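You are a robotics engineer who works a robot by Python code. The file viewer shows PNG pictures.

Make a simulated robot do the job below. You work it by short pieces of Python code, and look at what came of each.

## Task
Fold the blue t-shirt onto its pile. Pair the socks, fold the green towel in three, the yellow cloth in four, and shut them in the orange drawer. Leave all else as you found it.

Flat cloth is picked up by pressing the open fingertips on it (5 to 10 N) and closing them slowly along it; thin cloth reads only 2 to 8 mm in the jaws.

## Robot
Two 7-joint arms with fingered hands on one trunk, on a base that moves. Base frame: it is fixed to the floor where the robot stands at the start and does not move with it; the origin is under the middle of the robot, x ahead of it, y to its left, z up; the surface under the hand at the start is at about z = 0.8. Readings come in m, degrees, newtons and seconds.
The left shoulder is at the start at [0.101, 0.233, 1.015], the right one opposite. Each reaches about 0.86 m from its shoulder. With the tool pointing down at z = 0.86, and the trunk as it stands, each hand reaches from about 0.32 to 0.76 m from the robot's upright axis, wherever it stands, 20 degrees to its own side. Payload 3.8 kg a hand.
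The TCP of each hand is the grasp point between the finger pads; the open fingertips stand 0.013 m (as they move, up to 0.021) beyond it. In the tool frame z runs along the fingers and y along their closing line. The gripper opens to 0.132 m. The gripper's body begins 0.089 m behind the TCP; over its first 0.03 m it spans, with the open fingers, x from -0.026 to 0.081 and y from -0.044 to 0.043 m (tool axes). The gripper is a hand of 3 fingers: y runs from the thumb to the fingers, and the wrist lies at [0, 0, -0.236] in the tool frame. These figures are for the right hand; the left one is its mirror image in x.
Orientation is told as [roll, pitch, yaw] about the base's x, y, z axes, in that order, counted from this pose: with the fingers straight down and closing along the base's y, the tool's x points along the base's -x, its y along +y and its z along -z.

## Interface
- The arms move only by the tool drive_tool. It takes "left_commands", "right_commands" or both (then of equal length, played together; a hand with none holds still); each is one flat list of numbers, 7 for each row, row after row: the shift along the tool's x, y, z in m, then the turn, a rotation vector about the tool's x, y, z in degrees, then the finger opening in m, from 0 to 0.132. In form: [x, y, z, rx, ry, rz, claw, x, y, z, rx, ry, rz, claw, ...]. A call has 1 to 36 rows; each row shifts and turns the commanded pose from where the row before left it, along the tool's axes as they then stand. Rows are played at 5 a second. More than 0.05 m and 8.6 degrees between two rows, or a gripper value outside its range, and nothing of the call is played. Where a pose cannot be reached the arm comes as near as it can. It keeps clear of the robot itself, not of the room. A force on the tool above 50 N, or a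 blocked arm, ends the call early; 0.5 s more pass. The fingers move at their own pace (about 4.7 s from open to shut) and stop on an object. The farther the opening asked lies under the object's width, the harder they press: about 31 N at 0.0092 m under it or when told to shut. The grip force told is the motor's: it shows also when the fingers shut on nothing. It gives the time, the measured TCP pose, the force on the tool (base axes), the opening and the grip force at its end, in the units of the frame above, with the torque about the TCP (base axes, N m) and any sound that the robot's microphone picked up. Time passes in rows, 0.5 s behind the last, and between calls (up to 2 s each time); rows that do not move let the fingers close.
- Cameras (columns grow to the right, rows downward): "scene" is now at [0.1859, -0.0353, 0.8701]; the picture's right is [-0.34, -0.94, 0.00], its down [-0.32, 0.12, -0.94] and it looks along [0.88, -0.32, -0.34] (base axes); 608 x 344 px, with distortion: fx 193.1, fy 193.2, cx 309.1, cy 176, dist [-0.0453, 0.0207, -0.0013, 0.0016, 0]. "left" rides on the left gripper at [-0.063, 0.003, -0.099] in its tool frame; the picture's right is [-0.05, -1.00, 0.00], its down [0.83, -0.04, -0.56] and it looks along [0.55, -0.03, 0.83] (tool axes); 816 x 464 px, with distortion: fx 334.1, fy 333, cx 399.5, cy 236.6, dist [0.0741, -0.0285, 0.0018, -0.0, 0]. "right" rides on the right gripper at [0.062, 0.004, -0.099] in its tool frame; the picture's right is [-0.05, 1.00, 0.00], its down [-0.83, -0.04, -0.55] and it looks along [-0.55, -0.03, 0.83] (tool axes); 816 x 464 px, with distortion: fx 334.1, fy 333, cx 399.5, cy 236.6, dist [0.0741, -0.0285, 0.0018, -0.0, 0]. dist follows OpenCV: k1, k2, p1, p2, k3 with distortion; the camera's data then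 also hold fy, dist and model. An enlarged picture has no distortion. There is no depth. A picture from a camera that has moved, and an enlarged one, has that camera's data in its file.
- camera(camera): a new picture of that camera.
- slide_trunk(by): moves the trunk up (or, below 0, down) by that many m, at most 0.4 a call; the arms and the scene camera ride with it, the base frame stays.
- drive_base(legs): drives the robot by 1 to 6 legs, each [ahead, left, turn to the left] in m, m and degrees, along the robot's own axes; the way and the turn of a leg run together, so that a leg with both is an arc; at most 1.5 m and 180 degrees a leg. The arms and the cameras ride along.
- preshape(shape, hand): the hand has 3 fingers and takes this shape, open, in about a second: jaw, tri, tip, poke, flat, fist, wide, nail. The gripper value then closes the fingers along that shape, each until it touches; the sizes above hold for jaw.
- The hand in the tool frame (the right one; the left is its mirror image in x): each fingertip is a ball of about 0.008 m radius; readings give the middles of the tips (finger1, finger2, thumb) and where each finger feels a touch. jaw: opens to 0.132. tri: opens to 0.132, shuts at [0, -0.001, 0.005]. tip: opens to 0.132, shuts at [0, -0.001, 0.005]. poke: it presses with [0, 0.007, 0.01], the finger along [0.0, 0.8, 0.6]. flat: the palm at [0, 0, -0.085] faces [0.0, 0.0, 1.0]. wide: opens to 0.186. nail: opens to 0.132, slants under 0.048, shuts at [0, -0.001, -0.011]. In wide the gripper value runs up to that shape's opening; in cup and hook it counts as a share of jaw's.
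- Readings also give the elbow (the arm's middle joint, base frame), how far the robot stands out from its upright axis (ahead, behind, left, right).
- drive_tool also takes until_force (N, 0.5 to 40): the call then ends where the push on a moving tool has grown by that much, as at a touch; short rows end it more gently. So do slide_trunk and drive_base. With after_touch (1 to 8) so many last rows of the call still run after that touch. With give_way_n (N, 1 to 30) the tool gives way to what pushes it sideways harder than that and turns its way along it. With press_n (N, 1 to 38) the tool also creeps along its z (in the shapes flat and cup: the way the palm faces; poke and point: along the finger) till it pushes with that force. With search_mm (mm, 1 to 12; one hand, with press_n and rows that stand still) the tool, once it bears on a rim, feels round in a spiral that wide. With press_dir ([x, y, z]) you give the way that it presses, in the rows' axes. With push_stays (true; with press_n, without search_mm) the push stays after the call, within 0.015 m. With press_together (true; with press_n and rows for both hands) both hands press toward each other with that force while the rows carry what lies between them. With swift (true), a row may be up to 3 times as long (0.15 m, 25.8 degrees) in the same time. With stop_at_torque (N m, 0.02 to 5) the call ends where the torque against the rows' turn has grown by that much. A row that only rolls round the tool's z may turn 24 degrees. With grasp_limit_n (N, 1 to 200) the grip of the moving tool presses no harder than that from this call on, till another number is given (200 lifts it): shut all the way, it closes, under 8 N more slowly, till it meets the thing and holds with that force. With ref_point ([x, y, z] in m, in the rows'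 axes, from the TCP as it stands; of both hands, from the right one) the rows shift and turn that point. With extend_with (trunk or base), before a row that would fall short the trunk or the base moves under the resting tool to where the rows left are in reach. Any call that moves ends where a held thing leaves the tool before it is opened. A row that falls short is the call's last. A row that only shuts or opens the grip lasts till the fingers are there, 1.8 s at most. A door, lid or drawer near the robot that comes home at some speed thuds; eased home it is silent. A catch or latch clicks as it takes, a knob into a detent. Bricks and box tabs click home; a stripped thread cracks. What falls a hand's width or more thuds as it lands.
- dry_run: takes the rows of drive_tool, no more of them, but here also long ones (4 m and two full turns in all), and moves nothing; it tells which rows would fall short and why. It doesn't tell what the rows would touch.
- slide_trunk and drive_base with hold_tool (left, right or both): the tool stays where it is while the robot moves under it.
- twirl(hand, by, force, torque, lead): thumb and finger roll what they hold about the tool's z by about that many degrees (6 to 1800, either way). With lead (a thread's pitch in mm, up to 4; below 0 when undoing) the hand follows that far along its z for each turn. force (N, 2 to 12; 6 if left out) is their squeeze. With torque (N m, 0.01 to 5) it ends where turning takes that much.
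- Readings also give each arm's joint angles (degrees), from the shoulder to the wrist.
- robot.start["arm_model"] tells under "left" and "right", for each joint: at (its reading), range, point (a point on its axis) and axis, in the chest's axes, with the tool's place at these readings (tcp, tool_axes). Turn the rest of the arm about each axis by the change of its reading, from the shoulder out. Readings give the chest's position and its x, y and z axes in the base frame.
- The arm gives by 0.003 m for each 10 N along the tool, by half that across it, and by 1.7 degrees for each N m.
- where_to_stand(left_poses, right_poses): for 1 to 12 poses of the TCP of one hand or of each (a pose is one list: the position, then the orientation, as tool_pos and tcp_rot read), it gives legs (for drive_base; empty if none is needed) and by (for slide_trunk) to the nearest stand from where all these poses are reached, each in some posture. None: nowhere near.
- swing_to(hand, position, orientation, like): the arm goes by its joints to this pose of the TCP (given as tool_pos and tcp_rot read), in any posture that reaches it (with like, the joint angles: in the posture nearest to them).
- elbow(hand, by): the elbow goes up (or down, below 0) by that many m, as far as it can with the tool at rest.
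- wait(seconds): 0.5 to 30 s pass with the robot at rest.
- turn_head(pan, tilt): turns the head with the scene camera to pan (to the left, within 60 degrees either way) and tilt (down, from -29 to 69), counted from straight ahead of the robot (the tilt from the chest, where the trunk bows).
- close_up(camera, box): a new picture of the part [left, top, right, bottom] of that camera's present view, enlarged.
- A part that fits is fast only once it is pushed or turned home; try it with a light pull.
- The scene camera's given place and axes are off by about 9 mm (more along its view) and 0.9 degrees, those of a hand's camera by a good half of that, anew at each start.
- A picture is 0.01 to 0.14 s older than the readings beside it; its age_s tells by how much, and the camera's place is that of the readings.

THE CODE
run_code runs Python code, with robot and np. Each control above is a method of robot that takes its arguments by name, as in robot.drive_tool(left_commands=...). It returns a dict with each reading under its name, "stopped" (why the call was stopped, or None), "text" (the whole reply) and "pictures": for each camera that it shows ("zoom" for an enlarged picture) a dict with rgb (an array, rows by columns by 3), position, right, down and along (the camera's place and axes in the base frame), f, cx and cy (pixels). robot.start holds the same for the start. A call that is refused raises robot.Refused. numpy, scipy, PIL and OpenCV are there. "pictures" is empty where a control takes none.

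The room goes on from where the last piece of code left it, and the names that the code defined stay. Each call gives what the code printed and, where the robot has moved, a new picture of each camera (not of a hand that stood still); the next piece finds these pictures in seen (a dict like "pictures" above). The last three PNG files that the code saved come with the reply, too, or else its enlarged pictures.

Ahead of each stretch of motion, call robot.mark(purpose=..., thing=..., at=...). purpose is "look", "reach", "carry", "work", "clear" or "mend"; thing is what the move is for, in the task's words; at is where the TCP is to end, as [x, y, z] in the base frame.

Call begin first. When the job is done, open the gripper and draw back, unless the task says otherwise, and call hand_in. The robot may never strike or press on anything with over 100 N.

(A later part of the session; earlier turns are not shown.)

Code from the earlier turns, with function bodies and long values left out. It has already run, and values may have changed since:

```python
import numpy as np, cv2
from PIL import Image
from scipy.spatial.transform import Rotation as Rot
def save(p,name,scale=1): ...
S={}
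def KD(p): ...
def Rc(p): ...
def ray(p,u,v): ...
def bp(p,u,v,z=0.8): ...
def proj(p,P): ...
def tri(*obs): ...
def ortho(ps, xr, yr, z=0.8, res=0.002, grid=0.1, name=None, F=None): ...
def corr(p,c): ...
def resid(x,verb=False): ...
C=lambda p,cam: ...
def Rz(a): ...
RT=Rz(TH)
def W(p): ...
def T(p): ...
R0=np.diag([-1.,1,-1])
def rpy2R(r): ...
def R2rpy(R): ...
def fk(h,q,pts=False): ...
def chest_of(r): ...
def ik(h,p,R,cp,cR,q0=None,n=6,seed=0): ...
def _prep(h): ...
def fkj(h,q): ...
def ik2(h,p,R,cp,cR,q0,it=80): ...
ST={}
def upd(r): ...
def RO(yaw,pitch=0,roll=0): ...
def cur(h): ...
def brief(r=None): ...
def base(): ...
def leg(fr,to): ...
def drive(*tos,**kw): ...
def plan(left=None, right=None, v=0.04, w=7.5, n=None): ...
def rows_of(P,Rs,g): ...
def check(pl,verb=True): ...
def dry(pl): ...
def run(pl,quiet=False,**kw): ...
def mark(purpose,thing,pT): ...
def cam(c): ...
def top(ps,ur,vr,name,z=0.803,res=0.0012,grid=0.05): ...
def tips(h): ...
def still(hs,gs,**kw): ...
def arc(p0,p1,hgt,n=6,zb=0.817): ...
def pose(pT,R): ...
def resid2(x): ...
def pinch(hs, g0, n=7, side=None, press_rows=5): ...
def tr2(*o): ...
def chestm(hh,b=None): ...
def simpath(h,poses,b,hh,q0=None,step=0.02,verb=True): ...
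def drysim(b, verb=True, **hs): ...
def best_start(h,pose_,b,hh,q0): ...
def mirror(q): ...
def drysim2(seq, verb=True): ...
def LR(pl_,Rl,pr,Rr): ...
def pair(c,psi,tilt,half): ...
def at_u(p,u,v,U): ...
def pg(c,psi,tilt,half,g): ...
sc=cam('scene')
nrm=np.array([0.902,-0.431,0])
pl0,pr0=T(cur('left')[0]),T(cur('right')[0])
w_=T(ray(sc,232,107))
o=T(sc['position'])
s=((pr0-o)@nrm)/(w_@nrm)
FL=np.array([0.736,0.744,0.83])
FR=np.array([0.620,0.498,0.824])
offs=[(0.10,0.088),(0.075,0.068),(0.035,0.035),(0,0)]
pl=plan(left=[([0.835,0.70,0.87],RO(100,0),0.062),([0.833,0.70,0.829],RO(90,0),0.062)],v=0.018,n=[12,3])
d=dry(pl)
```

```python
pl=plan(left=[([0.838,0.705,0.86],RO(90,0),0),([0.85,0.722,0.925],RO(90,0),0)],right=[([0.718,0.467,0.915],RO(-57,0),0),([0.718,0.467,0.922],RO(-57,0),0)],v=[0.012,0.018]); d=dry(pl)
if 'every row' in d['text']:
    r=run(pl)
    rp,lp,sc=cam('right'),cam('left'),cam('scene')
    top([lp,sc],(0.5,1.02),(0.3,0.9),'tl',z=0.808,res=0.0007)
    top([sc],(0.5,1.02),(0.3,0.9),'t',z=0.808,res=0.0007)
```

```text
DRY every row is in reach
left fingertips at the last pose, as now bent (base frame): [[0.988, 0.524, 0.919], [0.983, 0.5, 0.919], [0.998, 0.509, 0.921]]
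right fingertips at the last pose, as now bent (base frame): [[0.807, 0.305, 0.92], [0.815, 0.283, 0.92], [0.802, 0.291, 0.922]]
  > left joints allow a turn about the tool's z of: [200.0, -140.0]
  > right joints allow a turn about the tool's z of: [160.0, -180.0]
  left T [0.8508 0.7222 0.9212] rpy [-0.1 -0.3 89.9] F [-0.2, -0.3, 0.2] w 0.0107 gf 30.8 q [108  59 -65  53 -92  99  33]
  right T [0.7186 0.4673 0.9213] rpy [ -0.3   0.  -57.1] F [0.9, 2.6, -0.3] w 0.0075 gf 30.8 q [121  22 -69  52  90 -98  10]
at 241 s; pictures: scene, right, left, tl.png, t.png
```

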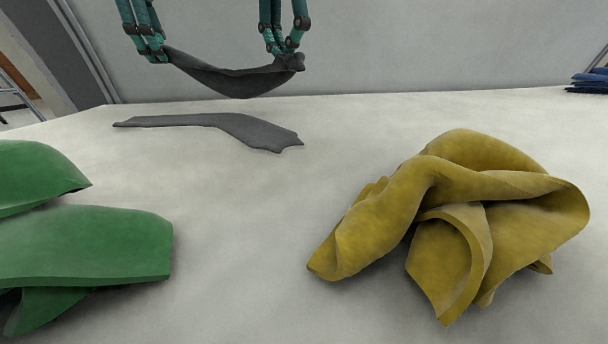

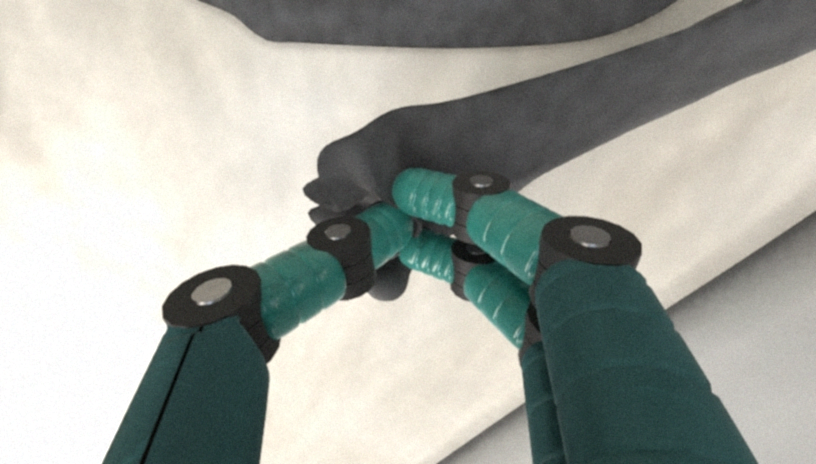

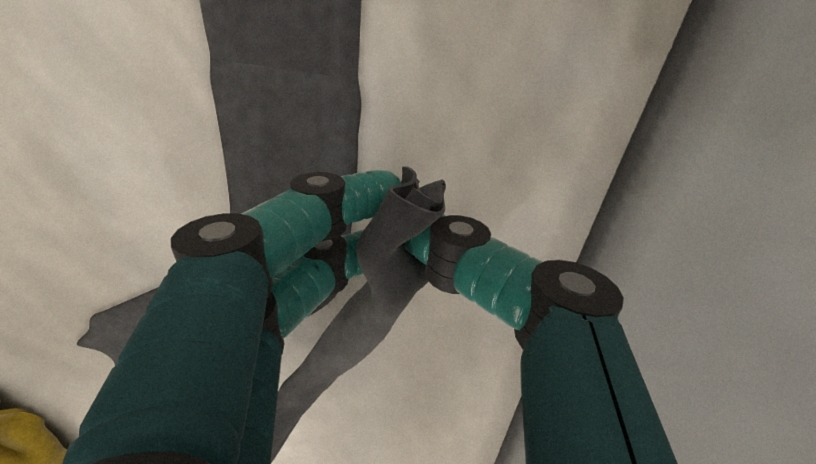

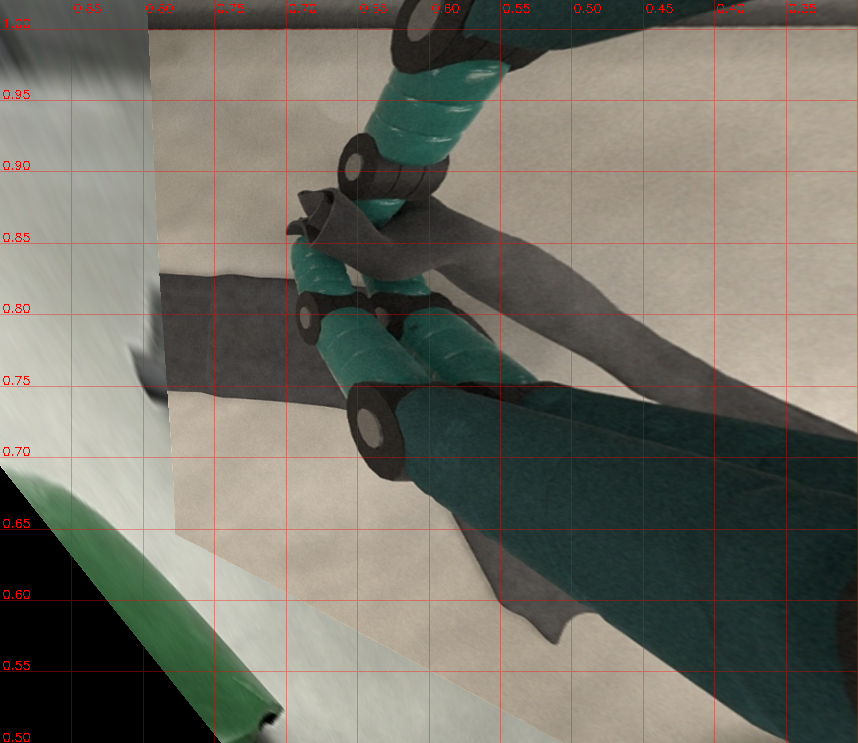

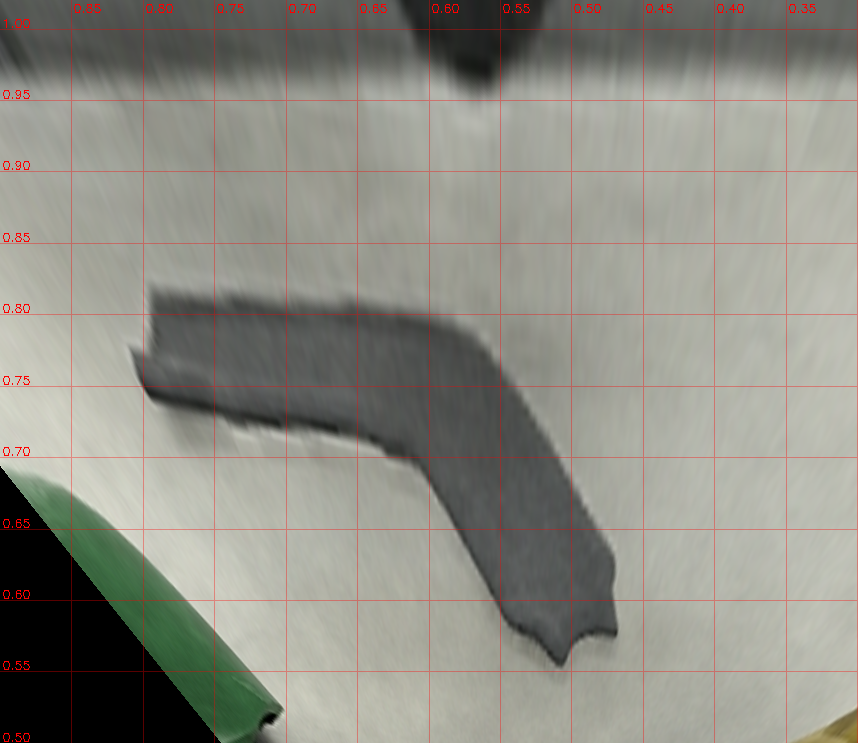

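```python
nrm=np.array([0.875,-0.483,0]); FL=np.array([0.786,0.779,0.831]); FR=np.array([0.648,0.530,0.825])
offs=[(0.10,0.082),(0.075,0.06),(0.035,0.03),(0,0)]
pl=plan(left=[(FL+nrm*a+[0,0,z_],RO(85,0),0) for a,z_ in offs],right=[(FR+nrm*a+[0,0,z_],RO(-61,0),0) for a,z_ in offs],v=0.012); d=dry(pl)
if 'every row' in d['text']:
    mark('carry','socks',FL)
    r=run(pl)
    rp,lp=cam('right'),cam('left')
    top([rp],(0.5,1.02),(0.3,0.9),'tr',z=0.81,res=0.0007)
    top([lp],(0.5,1.02),(0.3,0.9),'tl',z=0.81,res=0.0007)
    z=robot.close_up(camera='scene',box=[90,70,330,205])['pictures']['zoom']; save(z,'zs',2)
```

```text
DRY every row is in reach
left fingertips at the last pose, as now bent (base frame): [[0.939, 0.594, 0.829], [0.931, 0.571, 0.829], [0.947, 0.578, 0.831]]
right fingertips at the last pose, as now bent (base frame): [[0.754, 0.382, 0.822], [0.761, 0.359, 0.822], [0.747, 0.368, 0.825]]
  > left joints allow a turn about the tool's z of: [200.0, -130.0]
  > right joints allow a turn about the tool's z of: [140.0, -200.0]
  left T [0.7847 0.7789 0.8312] rpy [ 0.2 -0.  85.1] F [-0.2, -0.4, 0.5] w 0.0107 gf 31.5 q [ 92  75 -63  81 -89  88  37]
  right T [0.6488 0.5296 0.8255] rpy [  0.4  -0.1 -61. ] F [0.9, 2.5, -0.2] w 0.0073 gf 31.4 q [111  21 -73  74  85 -90  33]
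at 248 s; pictures: scene, right, left, tr.png, tl.png, zs.png
```

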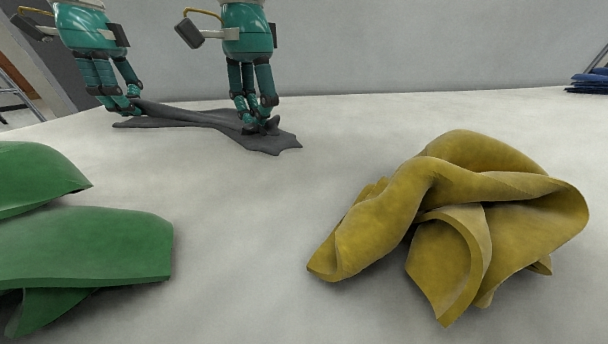

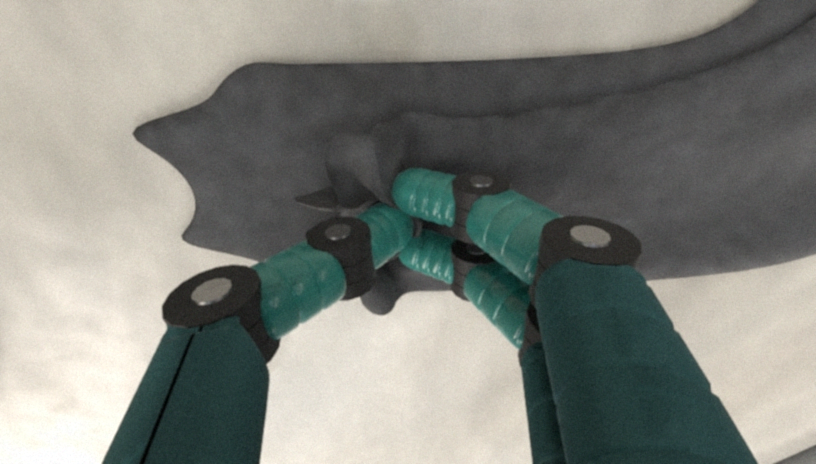

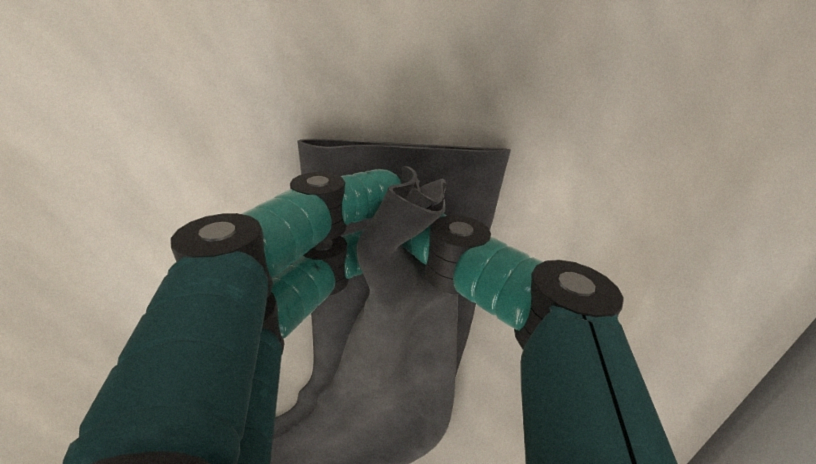

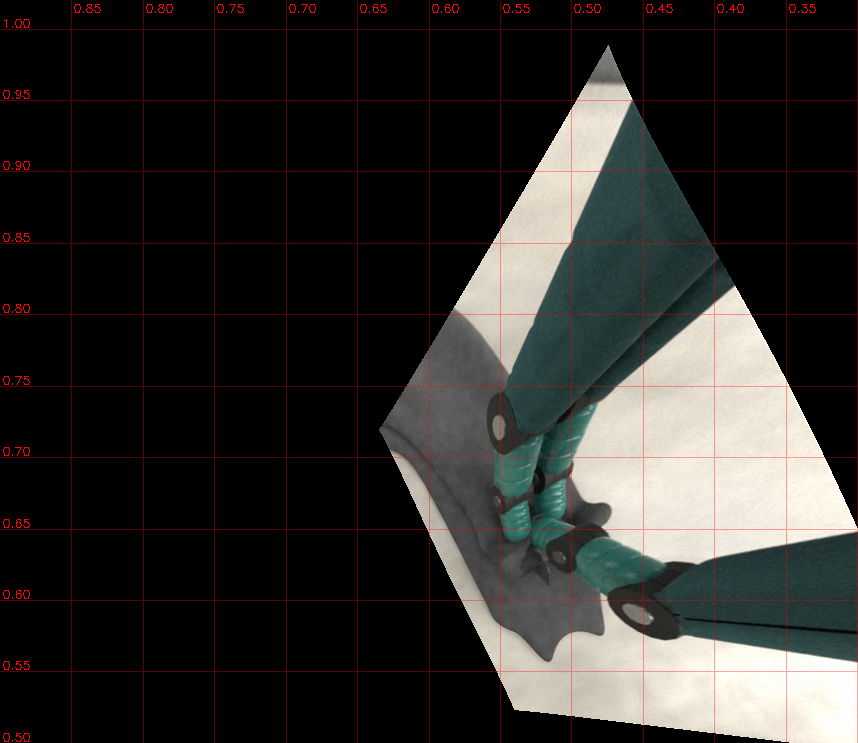

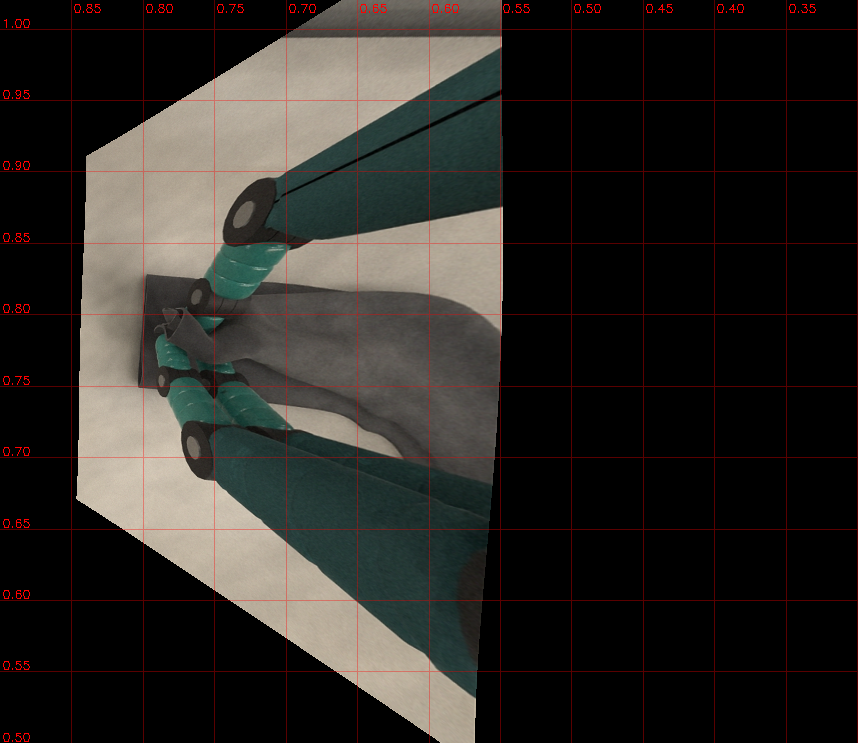

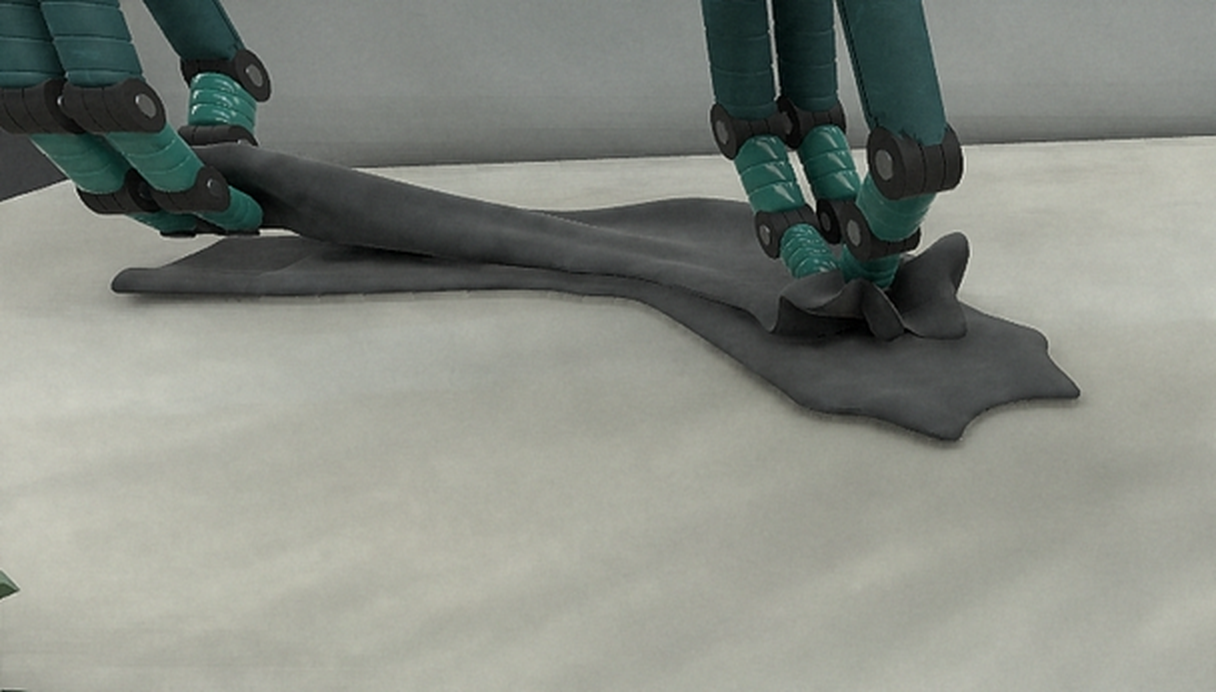

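```python
fd=np.array([0.875,0.485,0]); FR2=np.array([0.642,0.537,0.826])
pl=plan(left=[([0.785,0.782,0.828],RO(85),0),([0.785,0.782,0.829],RO(85),0.06),([0.78,0.77,0.87],RO(85),0.06),([0.72,0.74,0.97],RO(85),0.06)],
        right=[(FR2,RO(-61),0),(FR2-fd*0.022,RO(-61),0.045),(FR2-fd*0.022+[0,0,0.045],RO(-61),0.05),([0.60,0.46,0.97],RO(-45),0.06)],v=[0.01,0.02,0.015,0.035],n=[2,11,3,3]); d=dry(pl)
if 'every row' in d['text']:
    mark('clear','socks',[0.72,0.74,0.97])
    r=run(pl)
    rp,lp,sc=cam('right'),cam('left'),cam('scene')
    top([rp],(0.5,1.02),(0.3,0.9),'tr',z=0.812,res=0.0007)
    z=robot.close_up(camera='scene',box=[90,70,330,205])['pictures']['zoom']; save(z,'zs',2)
```

```text
DRY every row is in reach
left fingertips at the last pose, as now bent (base frame): [[0.867, 0.571, 0.968], [0.859, 0.548, 0.968], [0.875, 0.555, 0.97]]
right fingertips at the last pose, as now bent (base frame): [[0.688, 0.325, 0.967], [0.7, 0.305, 0.968], [0.685, 0.309, 0.97]]
  > left joints allow a turn about the tool's z of: [220.0, -120.0]
  > right joints allow a turn about the tool's z of: [150.0, -190.0]
  left T [0.721  0.74   0.9698] rpy [-0.3  0.1 85.1] F [0.2, -0.5, 0.4] w 0.0592 gf 0.0 q [103  80 -57  96 -81 103  51]
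  right T [0.601  0.46   0.9704] rpy [  0.    0.4 -44.9] F [1.0, 2.5, 0.3] w 0.0599 gf 0.1 q [ 121   38  -66   91  100 -101   22]
at 254 s; pictures: scene, right, left, tr.png, zs.png
```

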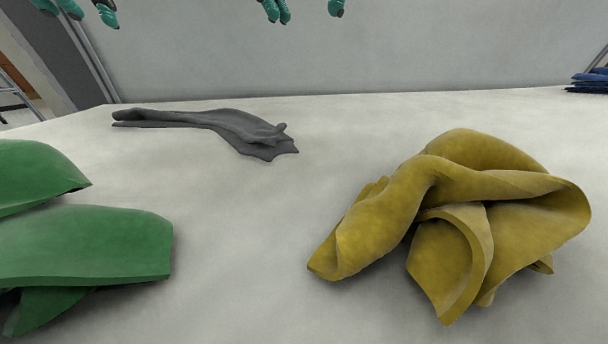

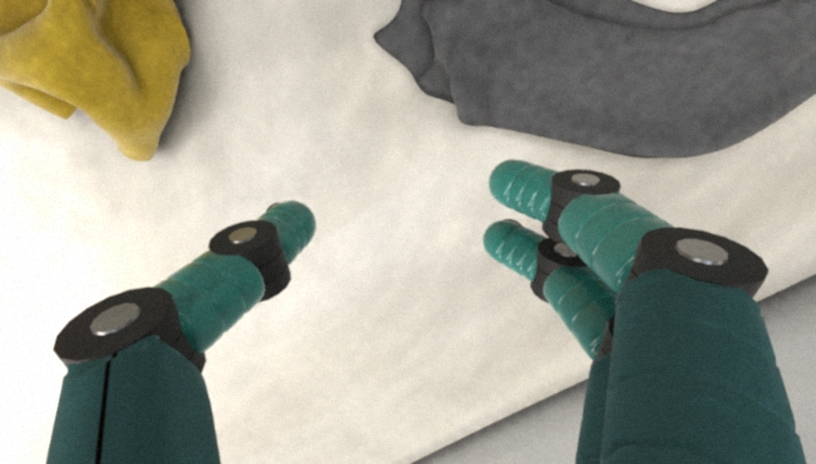

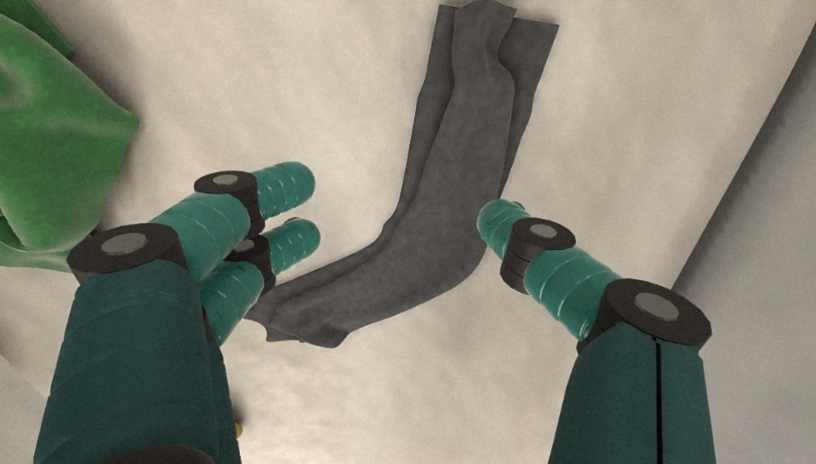

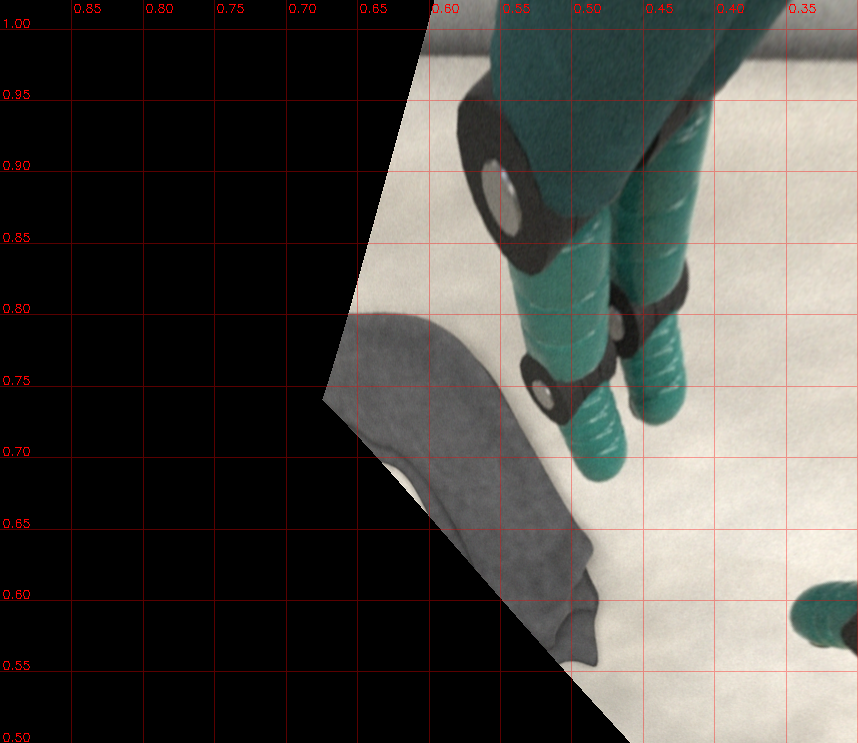

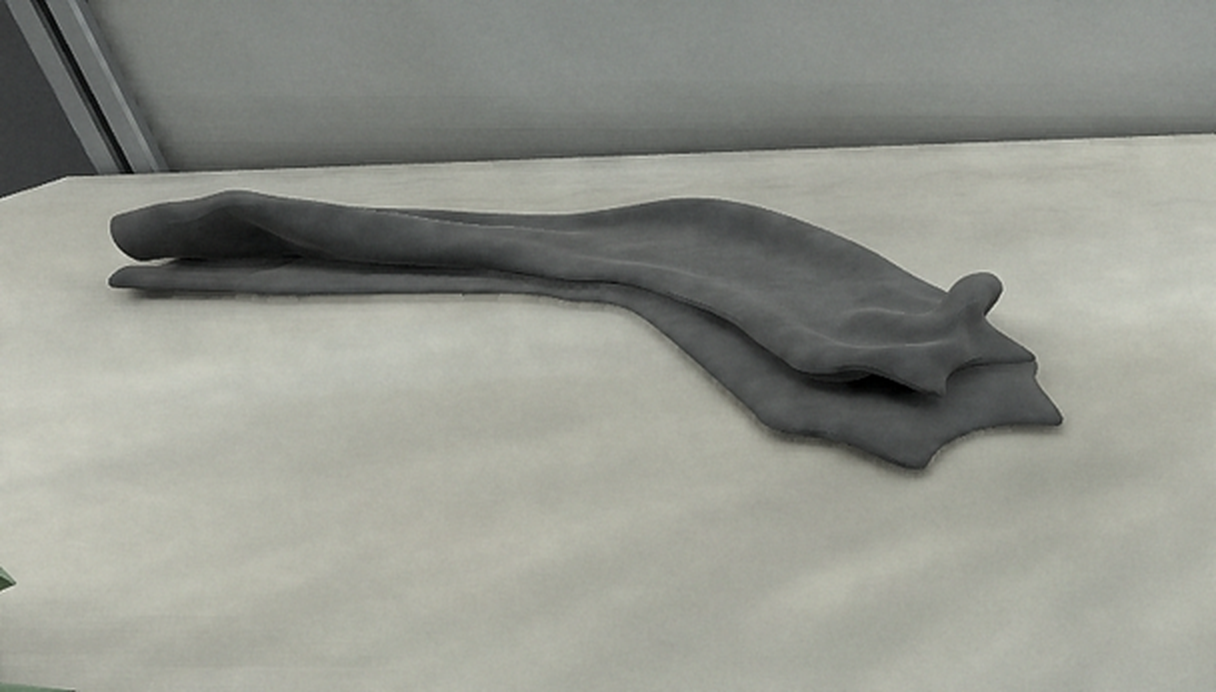

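```python
top([lp],(0.5,0.9),(0.4,0.9),'tl',z=0.814,res=0.0006)
def RY(yaw,tilt,az):
    # tool yaw, then leaned by tilt so that the fingers point toward azimuth az (table frame)
    ax=np.array([np.sin(np.radians(az)),-np.cos(np.radians(az)),0])
    return RT@Rot.from_rotvec(ax*np.radians(tilt)).as_matrix()@Rz(yaw)@R0
print(T(RY(0,30,0)[:,2]),T(RY(0,30,90)[:,2]))
b0=base()
for db in ([0,0,0],[-0.08,-0.11,0],[-0.12,-0.16,0]):
  for tl in (35,55):
    b1=b0+db
    seq=[(b0,LR([0.785,0.778,0.82],RO(85),[0.55,0.2,1.0],RO(-30))),(b0,LR([0.75,0.72,0.95],RY(70,15,55),[0.55,0.2,1.0],RO(-30))),
         (b1,LR([0.66,0.58,0.93],RY(45,tl*0.7,40),np.array([0.55,0.2,1.0])+db,RO(-30))),(b1,LR([0.60,0.52,0.855],RY(31,tl,31),np.array([0.55,0.2,1.0])+db,RO(-30)))]
    print(db,tl,end=''); drysim2(seq)
```

```text
[ 0.5    0.    -0.866] [ 0.     0.5   -0.866]
[0, 0, 0] 35    every row is in reach
[0, 0, 0] 55    every row is in reach
[-0.08, -0.11, 0] 35    every row is in reach
[-0.08, -0.11, 0] 55    every row is in reach
[-0.12, -0.16, 0] 35    every row is in reach
[-0.12, -0.16, 0] 55    every row is in reach
at 254 s; pictures: scene, tl.png
```

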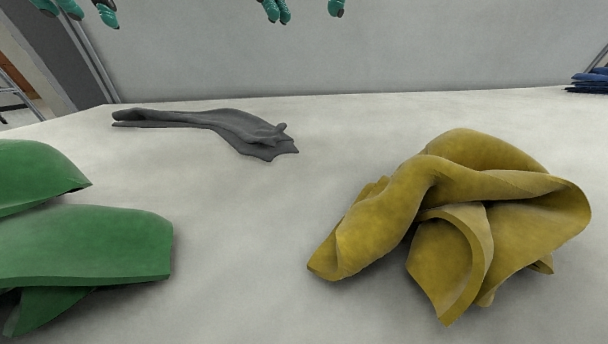

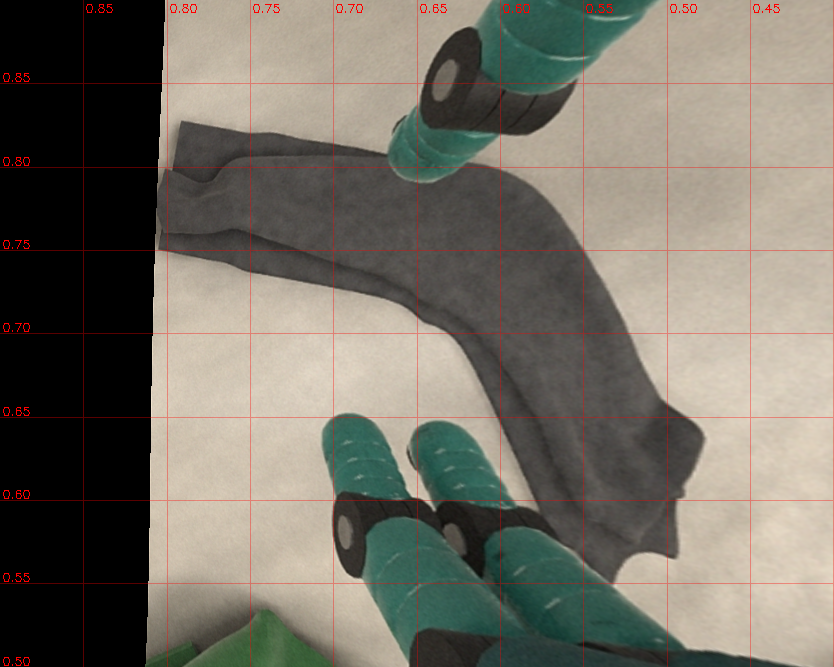

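```python
pl=plan(left=[([0.782,0.774,0.87],RO(80),0.06),([0.785,0.776,0.829],RO(80),0.06)],right=[([0.56,0.28,1.0],RO(-25,-5),0.06),([0.55,0.22,1.0],RO(-15,-5),0.06)],v=[0.035,0.02]); d=dry(pl)
if 'every row' in d['text']:
    mark('reach','socks',[0.785,0.776,0.82])
    r=run(pl,quiet=True)
    r=still(['left'],[0.06]*5,press_n=7); print(T(cur('left')[0]),ST['left_force'])
    r=still(['left'],list(np.linspace(0.05,0,8))+[0],press_n=7); brief(r); print(ST['left_fingertips'])
```

```text
DRY every row is in reach
left fingertips at the last pose, as now bent (base frame): [[0.909, 0.604, 0.824], [0.9, 0.582, 0.824], [0.975, 0.562, 0.825]]
right fingertips at the last pose, as now bent (base frame): [[0.592, 0.129, 0.995], [0.614, 0.118, 0.997], [0.567, 0.055, 0.996]]
[0.7843 0.7751 0.8193] [-0.3, 0.7, 8.2]
  > left joints allow a turn about the tool's z of: [200.0, -140.0]
  left T [0.7841 0.7755 0.8168] rpy [ 0.2  0.  80. ] F [0.1, 0.6, 6.6] w 0.0127 gf 30.8 q [ 90  74 -63  80 -90  86  32]
  right T [0.5487 0.2196 1.0009] rpy [  1.1  -5.1 -15.1] F [0.4, 1.6, 0.0] w 0.0601 gf 0.0 q [ 110   78  -58  109  102 -101  -30]
[[-0.0116, 0.0089, 0.0034], [0.0127, 0.0095, 0.0034], [-0.0001, -0.0091, 0.001]]
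at 263 s; pictures: scene, right, left
```

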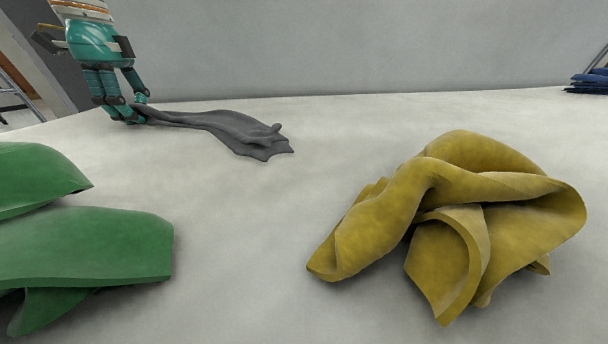

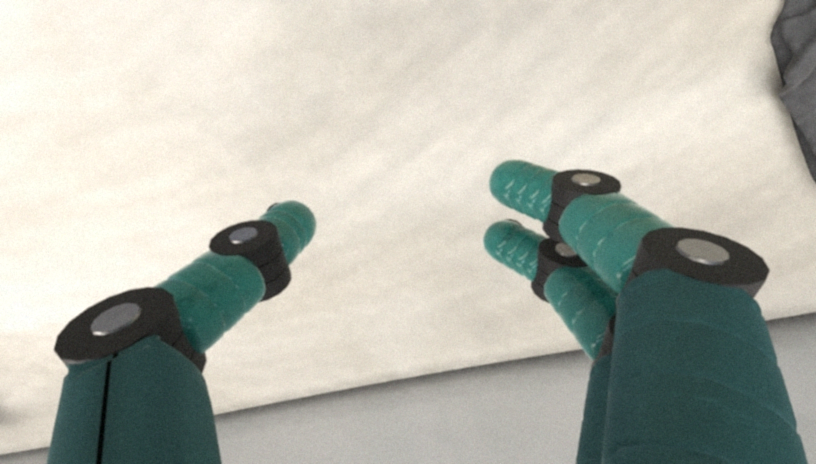

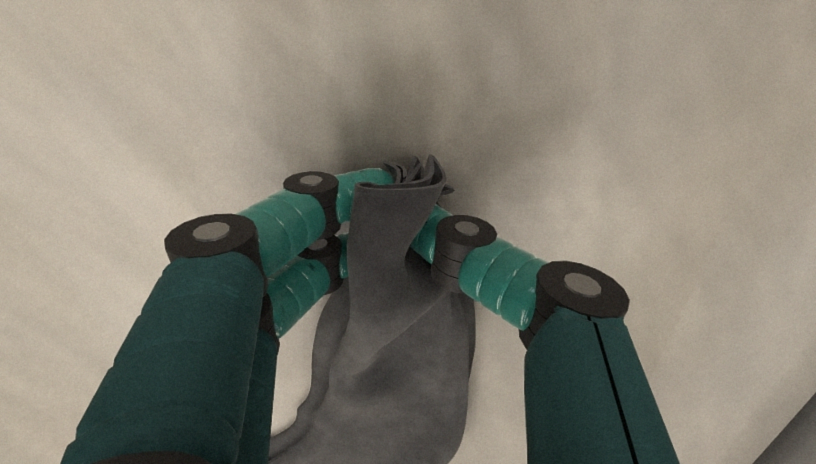

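```python
pl=plan(left=[([0.778,0.735,0.885],RY(78,8,75),0),([0.745,0.64,0.965],RY(58,22,55),0),([0.675,0.577,0.925],RY(38,42,36),0),([0.617,0.543,0.862],RY(28,56,28),0)],v=0.02,w=6); d=dry(pl)
if 'every row' in d['text']:
    mark('work','socks',[0.617,0.543,0.862])
    r=run(pl)
```

```text
DRY every row is in reach
left fingertips at the last pose, as now bent (base frame): [[0.73, 0.4, 0.867], [0.717, 0.397, 0.847], [0.727, 0.381, 0.858]]
  > left joints allow a turn about the tool's z of: [240.0, -100.0]
  left T [0.6166 0.5432 0.8588] rpy [  0.2 -55.9  27.8] F [0.6, -0.1, 0.7] w 0.0107 gf 31.3 q [ 136   24 -114  117 -107  101   72]
  right T [0.5491 0.2203 1.0003] rpy [  1.1  -5.1 -15.1] F [0.2, 1.3, -0.5] w 0.0601 gf 0.0 q [ 110   78  -58  110  102 -100  -30]
at 268 s; pictures: scene, left
```

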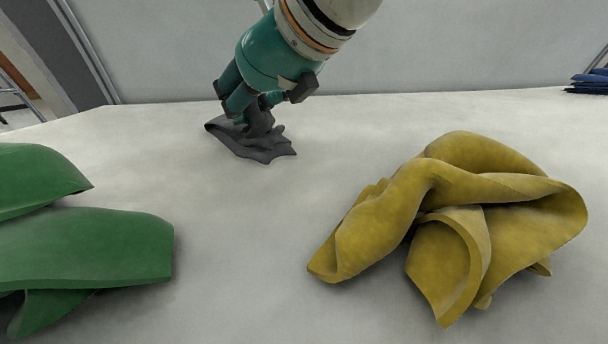

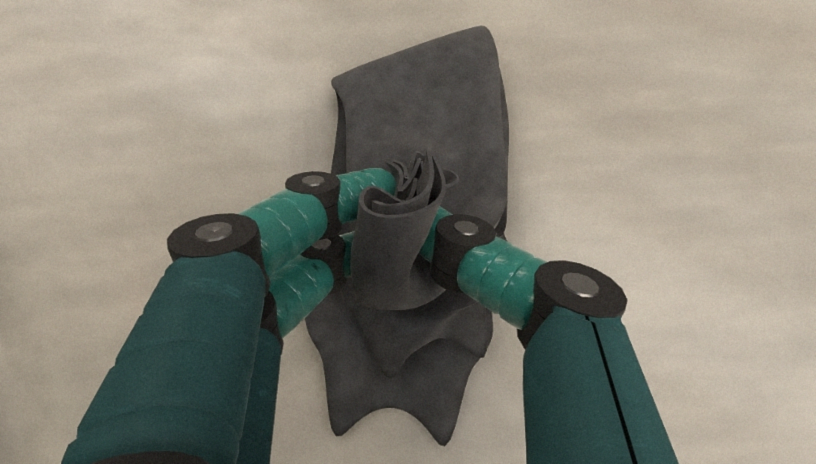

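```python
for tl in (68,63,58):
    pl=plan(left=[([0.592,0.530,0.858],RY(28,tl,28),0),([0.585,0.526,0.862],RY(28,tl-2,28),0.05),([0.585,0.53,0.905],RY(28,tl-20,28),0.055),([0.63,0.62,0.98],RY(20,10,28),0.06)],v=[0.012,0.02,0.018,0.035],n=[3,9,3,4],w=7); d=dry(pl)
    if 'every row' in d['text']: break
if 'every row' in d['text']:
    mark('clear','socks',[0.63,0.62,0.98])
    r=run(pl)
    z=robot.close_up(camera='scene',box=[160,85,330,181])['pictures']['zoom']; save(z,'zs',2)
```

```text
DRY every row is in reach
left fingertips at the last pose, as now bent (base frame): [[0.765, 0.472, 0.979], [0.741, 0.468, 0.975], [0.755, 0.453, 0.979]]
  > left joints allow a turn about the tool's z of: [190.0, -160.0]
  left T [0.6294 0.6203 0.9798] rpy [ 1.3 -9.8 19.7] F [0.3, -0.2, 0.5] w 0.059 gf 0.1 q [ 145   71 -102  116  -72   83   14]
  right T [0.5489 0.2201 1.0004] rpy [  1.1  -5.1 -15.1] F [0.0, 1.6, -0.1] w 0.0601 gf 0.0 q [ 111   78  -58  110  103 -100  -30]
at 272 s; pictures: scene, left, zs.png
```

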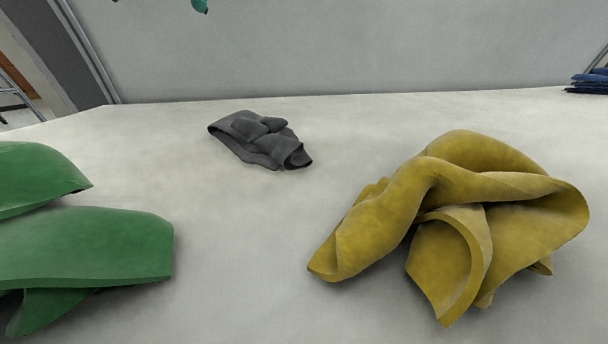

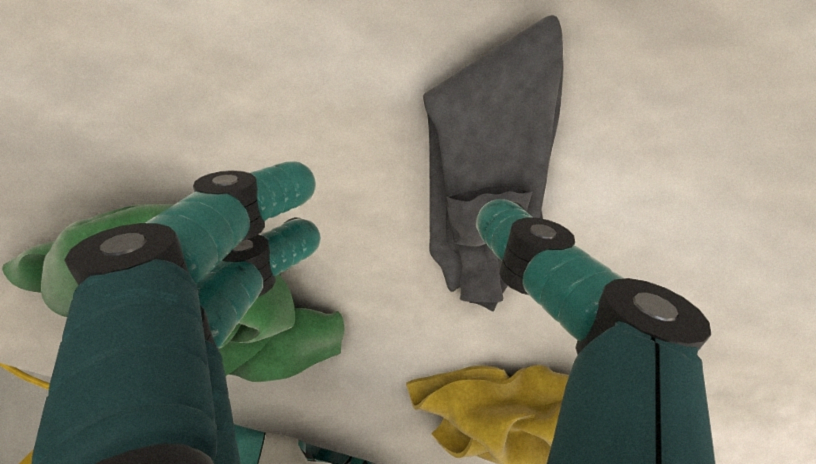

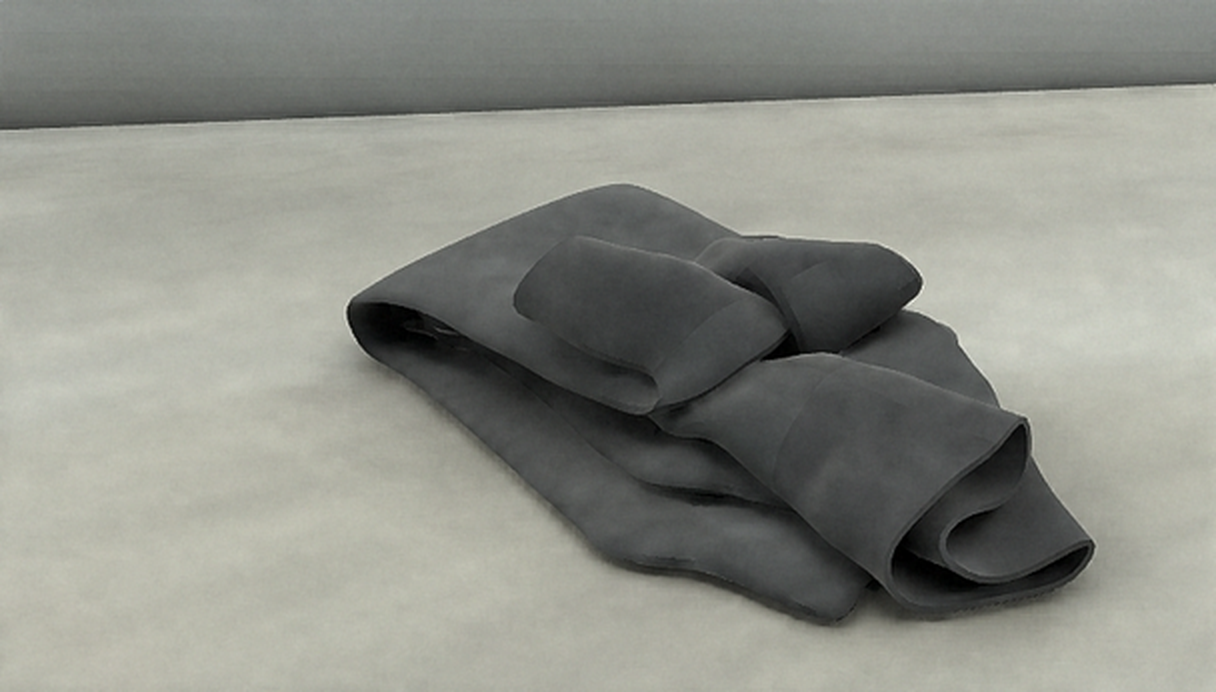

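```python
S['l5']=cam('left'); S['c5']=cam('scene')
top([S['l5']],(0.3,0.85),(0.25,0.95),'tl',z=0.815,res=0.0008)
def crop(p,box,s,name,gain=1.6):
    a=p['rgb'][box[1]:box[3],box[0]:box[2]].astype(np.float32)
    a=np.clip(255*(a/255*gain)**0.85,0,255).astype(np.uint8)
    im=Image.fromarray(a).resize((int((box[2]-box[0])*s),int((box[3]-box[1])*s)),Image.BICUBIC); im.save(name+'.png')
crop(S['l3'],(270,160,570,345),4,'a'); crop(S['c3'],(0,90,340,240),3.6,'b')
```

```text
at 272 s; pictures: tl.png, a.png, b.png
```

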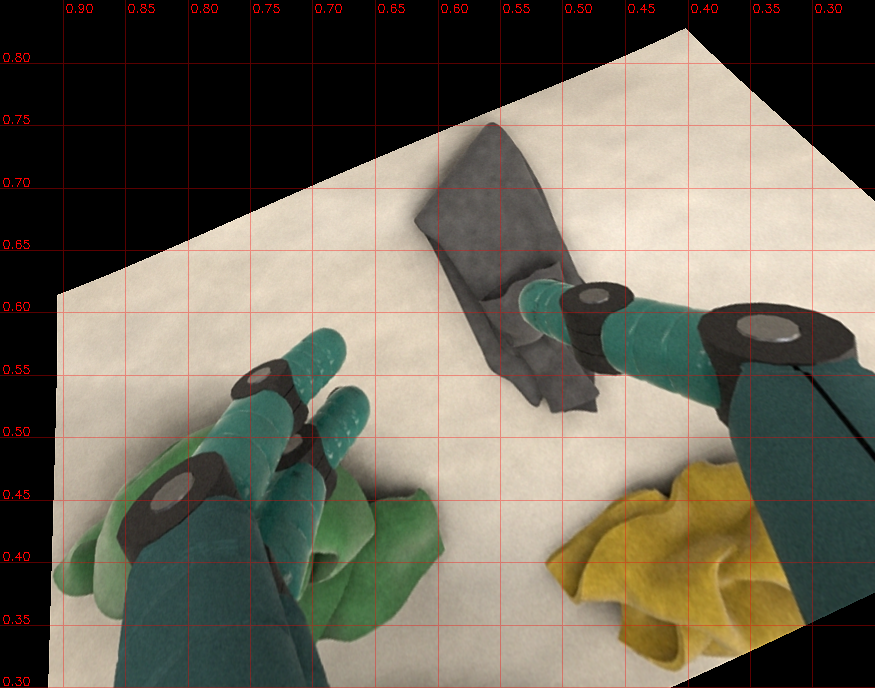

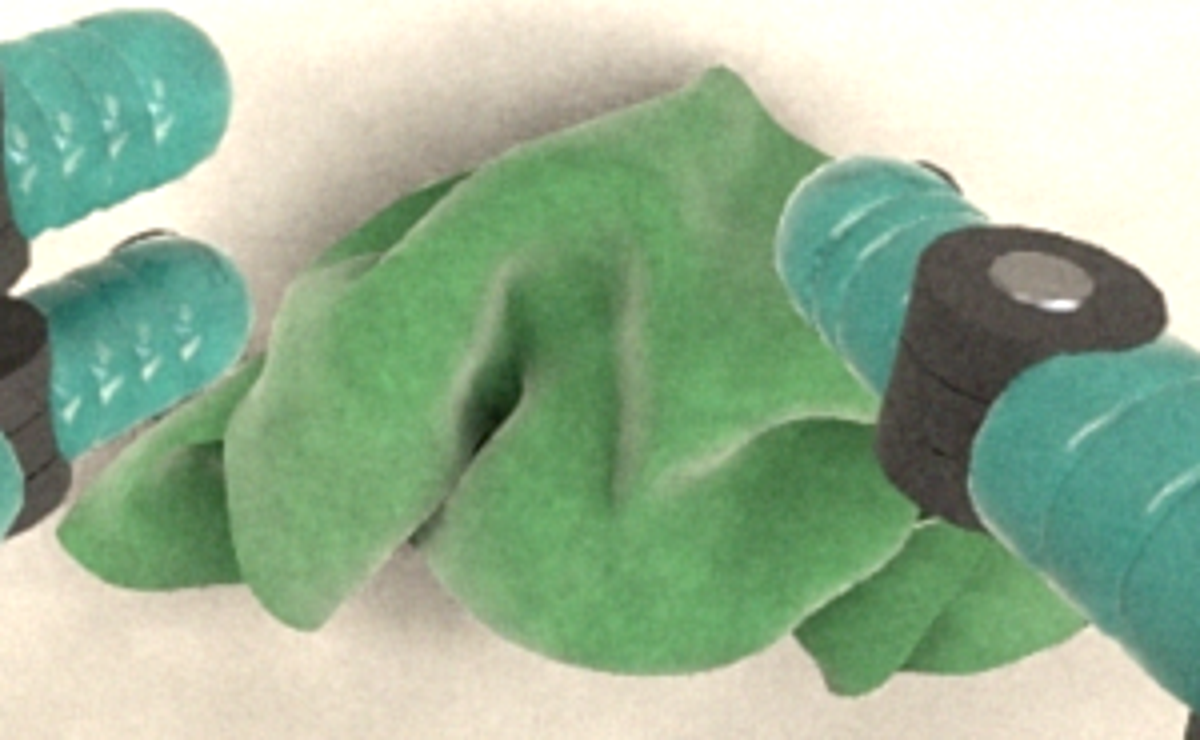

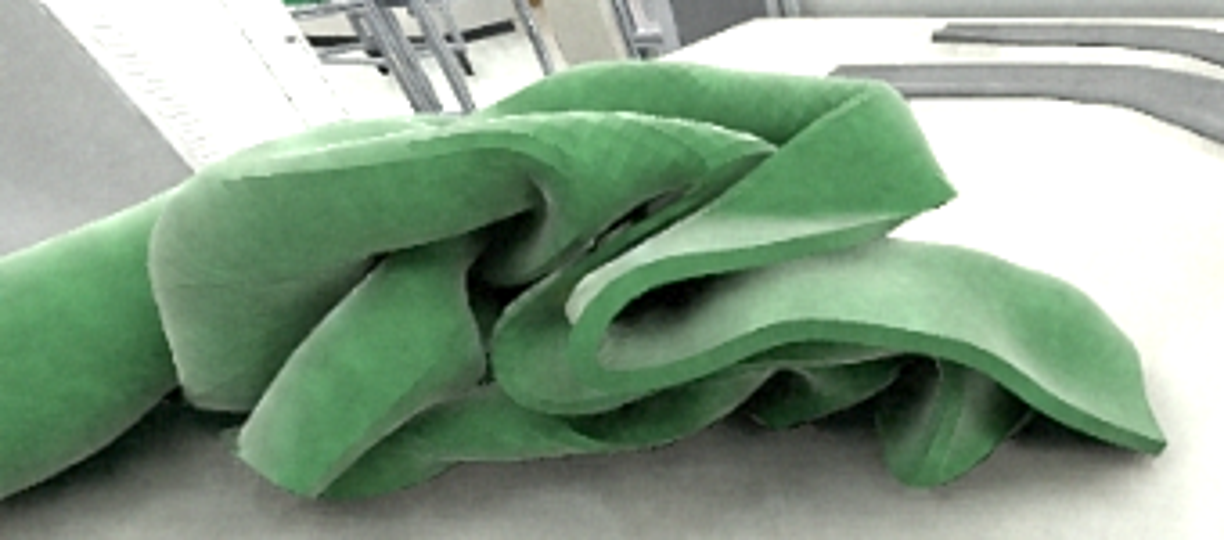

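```python
mark('reach','green towel',[0.41,0.61,0.82])
r=drive([-0.06,0.66,0])
pl=plan(left=[([0.36,0.93,1.0],RO(60,-5),0.06)],right=[([0.405,0.61,0.915],RO(0,0),0.055)],v=0.035); d=dry(pl)
if 'every row' in d['text']:
    r=run(pl)
    rp,lp,sc=cam('right'),cam('left'),cam('scene'); S['r6'],S['l6'],S['c6']=rp,lp,sc
    z=robot.close_up(camera='scene',box=[170,90,400,220])['pictures']['zoom']; save(z,'zs',2); zs=C(z,'scene')
```

```text
base [-0.0534  0.6562 -0.3   ]
  left T [0.4104 0.8327 0.98  ] rpy [  1.3 -10.   33.7] F [0.5, -0.1, 0.7] w 0.0592 gf 0.0 q [ 145   71 -102  116  -73   83   14]
  right T [0.4289 0.425  1.0011] rpy [ 1.1 -5.2 -1.1] F [0.0, 1.3, -0.2] w 0.0601 gf 0.1 q [ 111   78  -58  110  103 -100  -30]
DRY every row is in reach
left fingertips at the last pose, as now bent (base frame): [[0.544, 0.858, 0.993], [0.527, 0.84, 0.992], [0.591, 0.797, 0.999]]
right fingertips at the last pose, as now bent (base frame): [[0.53, 0.542, 0.91], [0.554, 0.536, 0.91], [0.524, 0.464, 0.911]]
  > left joints allow a turn about the tool's z of: [200.0, -140.0]
  > right joints allow a turn about the tool's z of: [180.0, -160.0]
  left T [0.3598 0.9294 0.9997] rpy [-4.1 -2.4 60.3] F [0.6, -0.2, 0.3] w 0.0592 gf 0.1 q [ 147   95 -101  124  -68   87   27]
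  right T [0.4051 0.6092 0.9148] rpy [-0.2  0.1 -0.3] F [0.1, 1.4, -0.3] w 0.0547 gf 0.1 q [112  48 -67 105  96 -97  -8]
at 276 s; pictures: scene, right, left, zs.png
```

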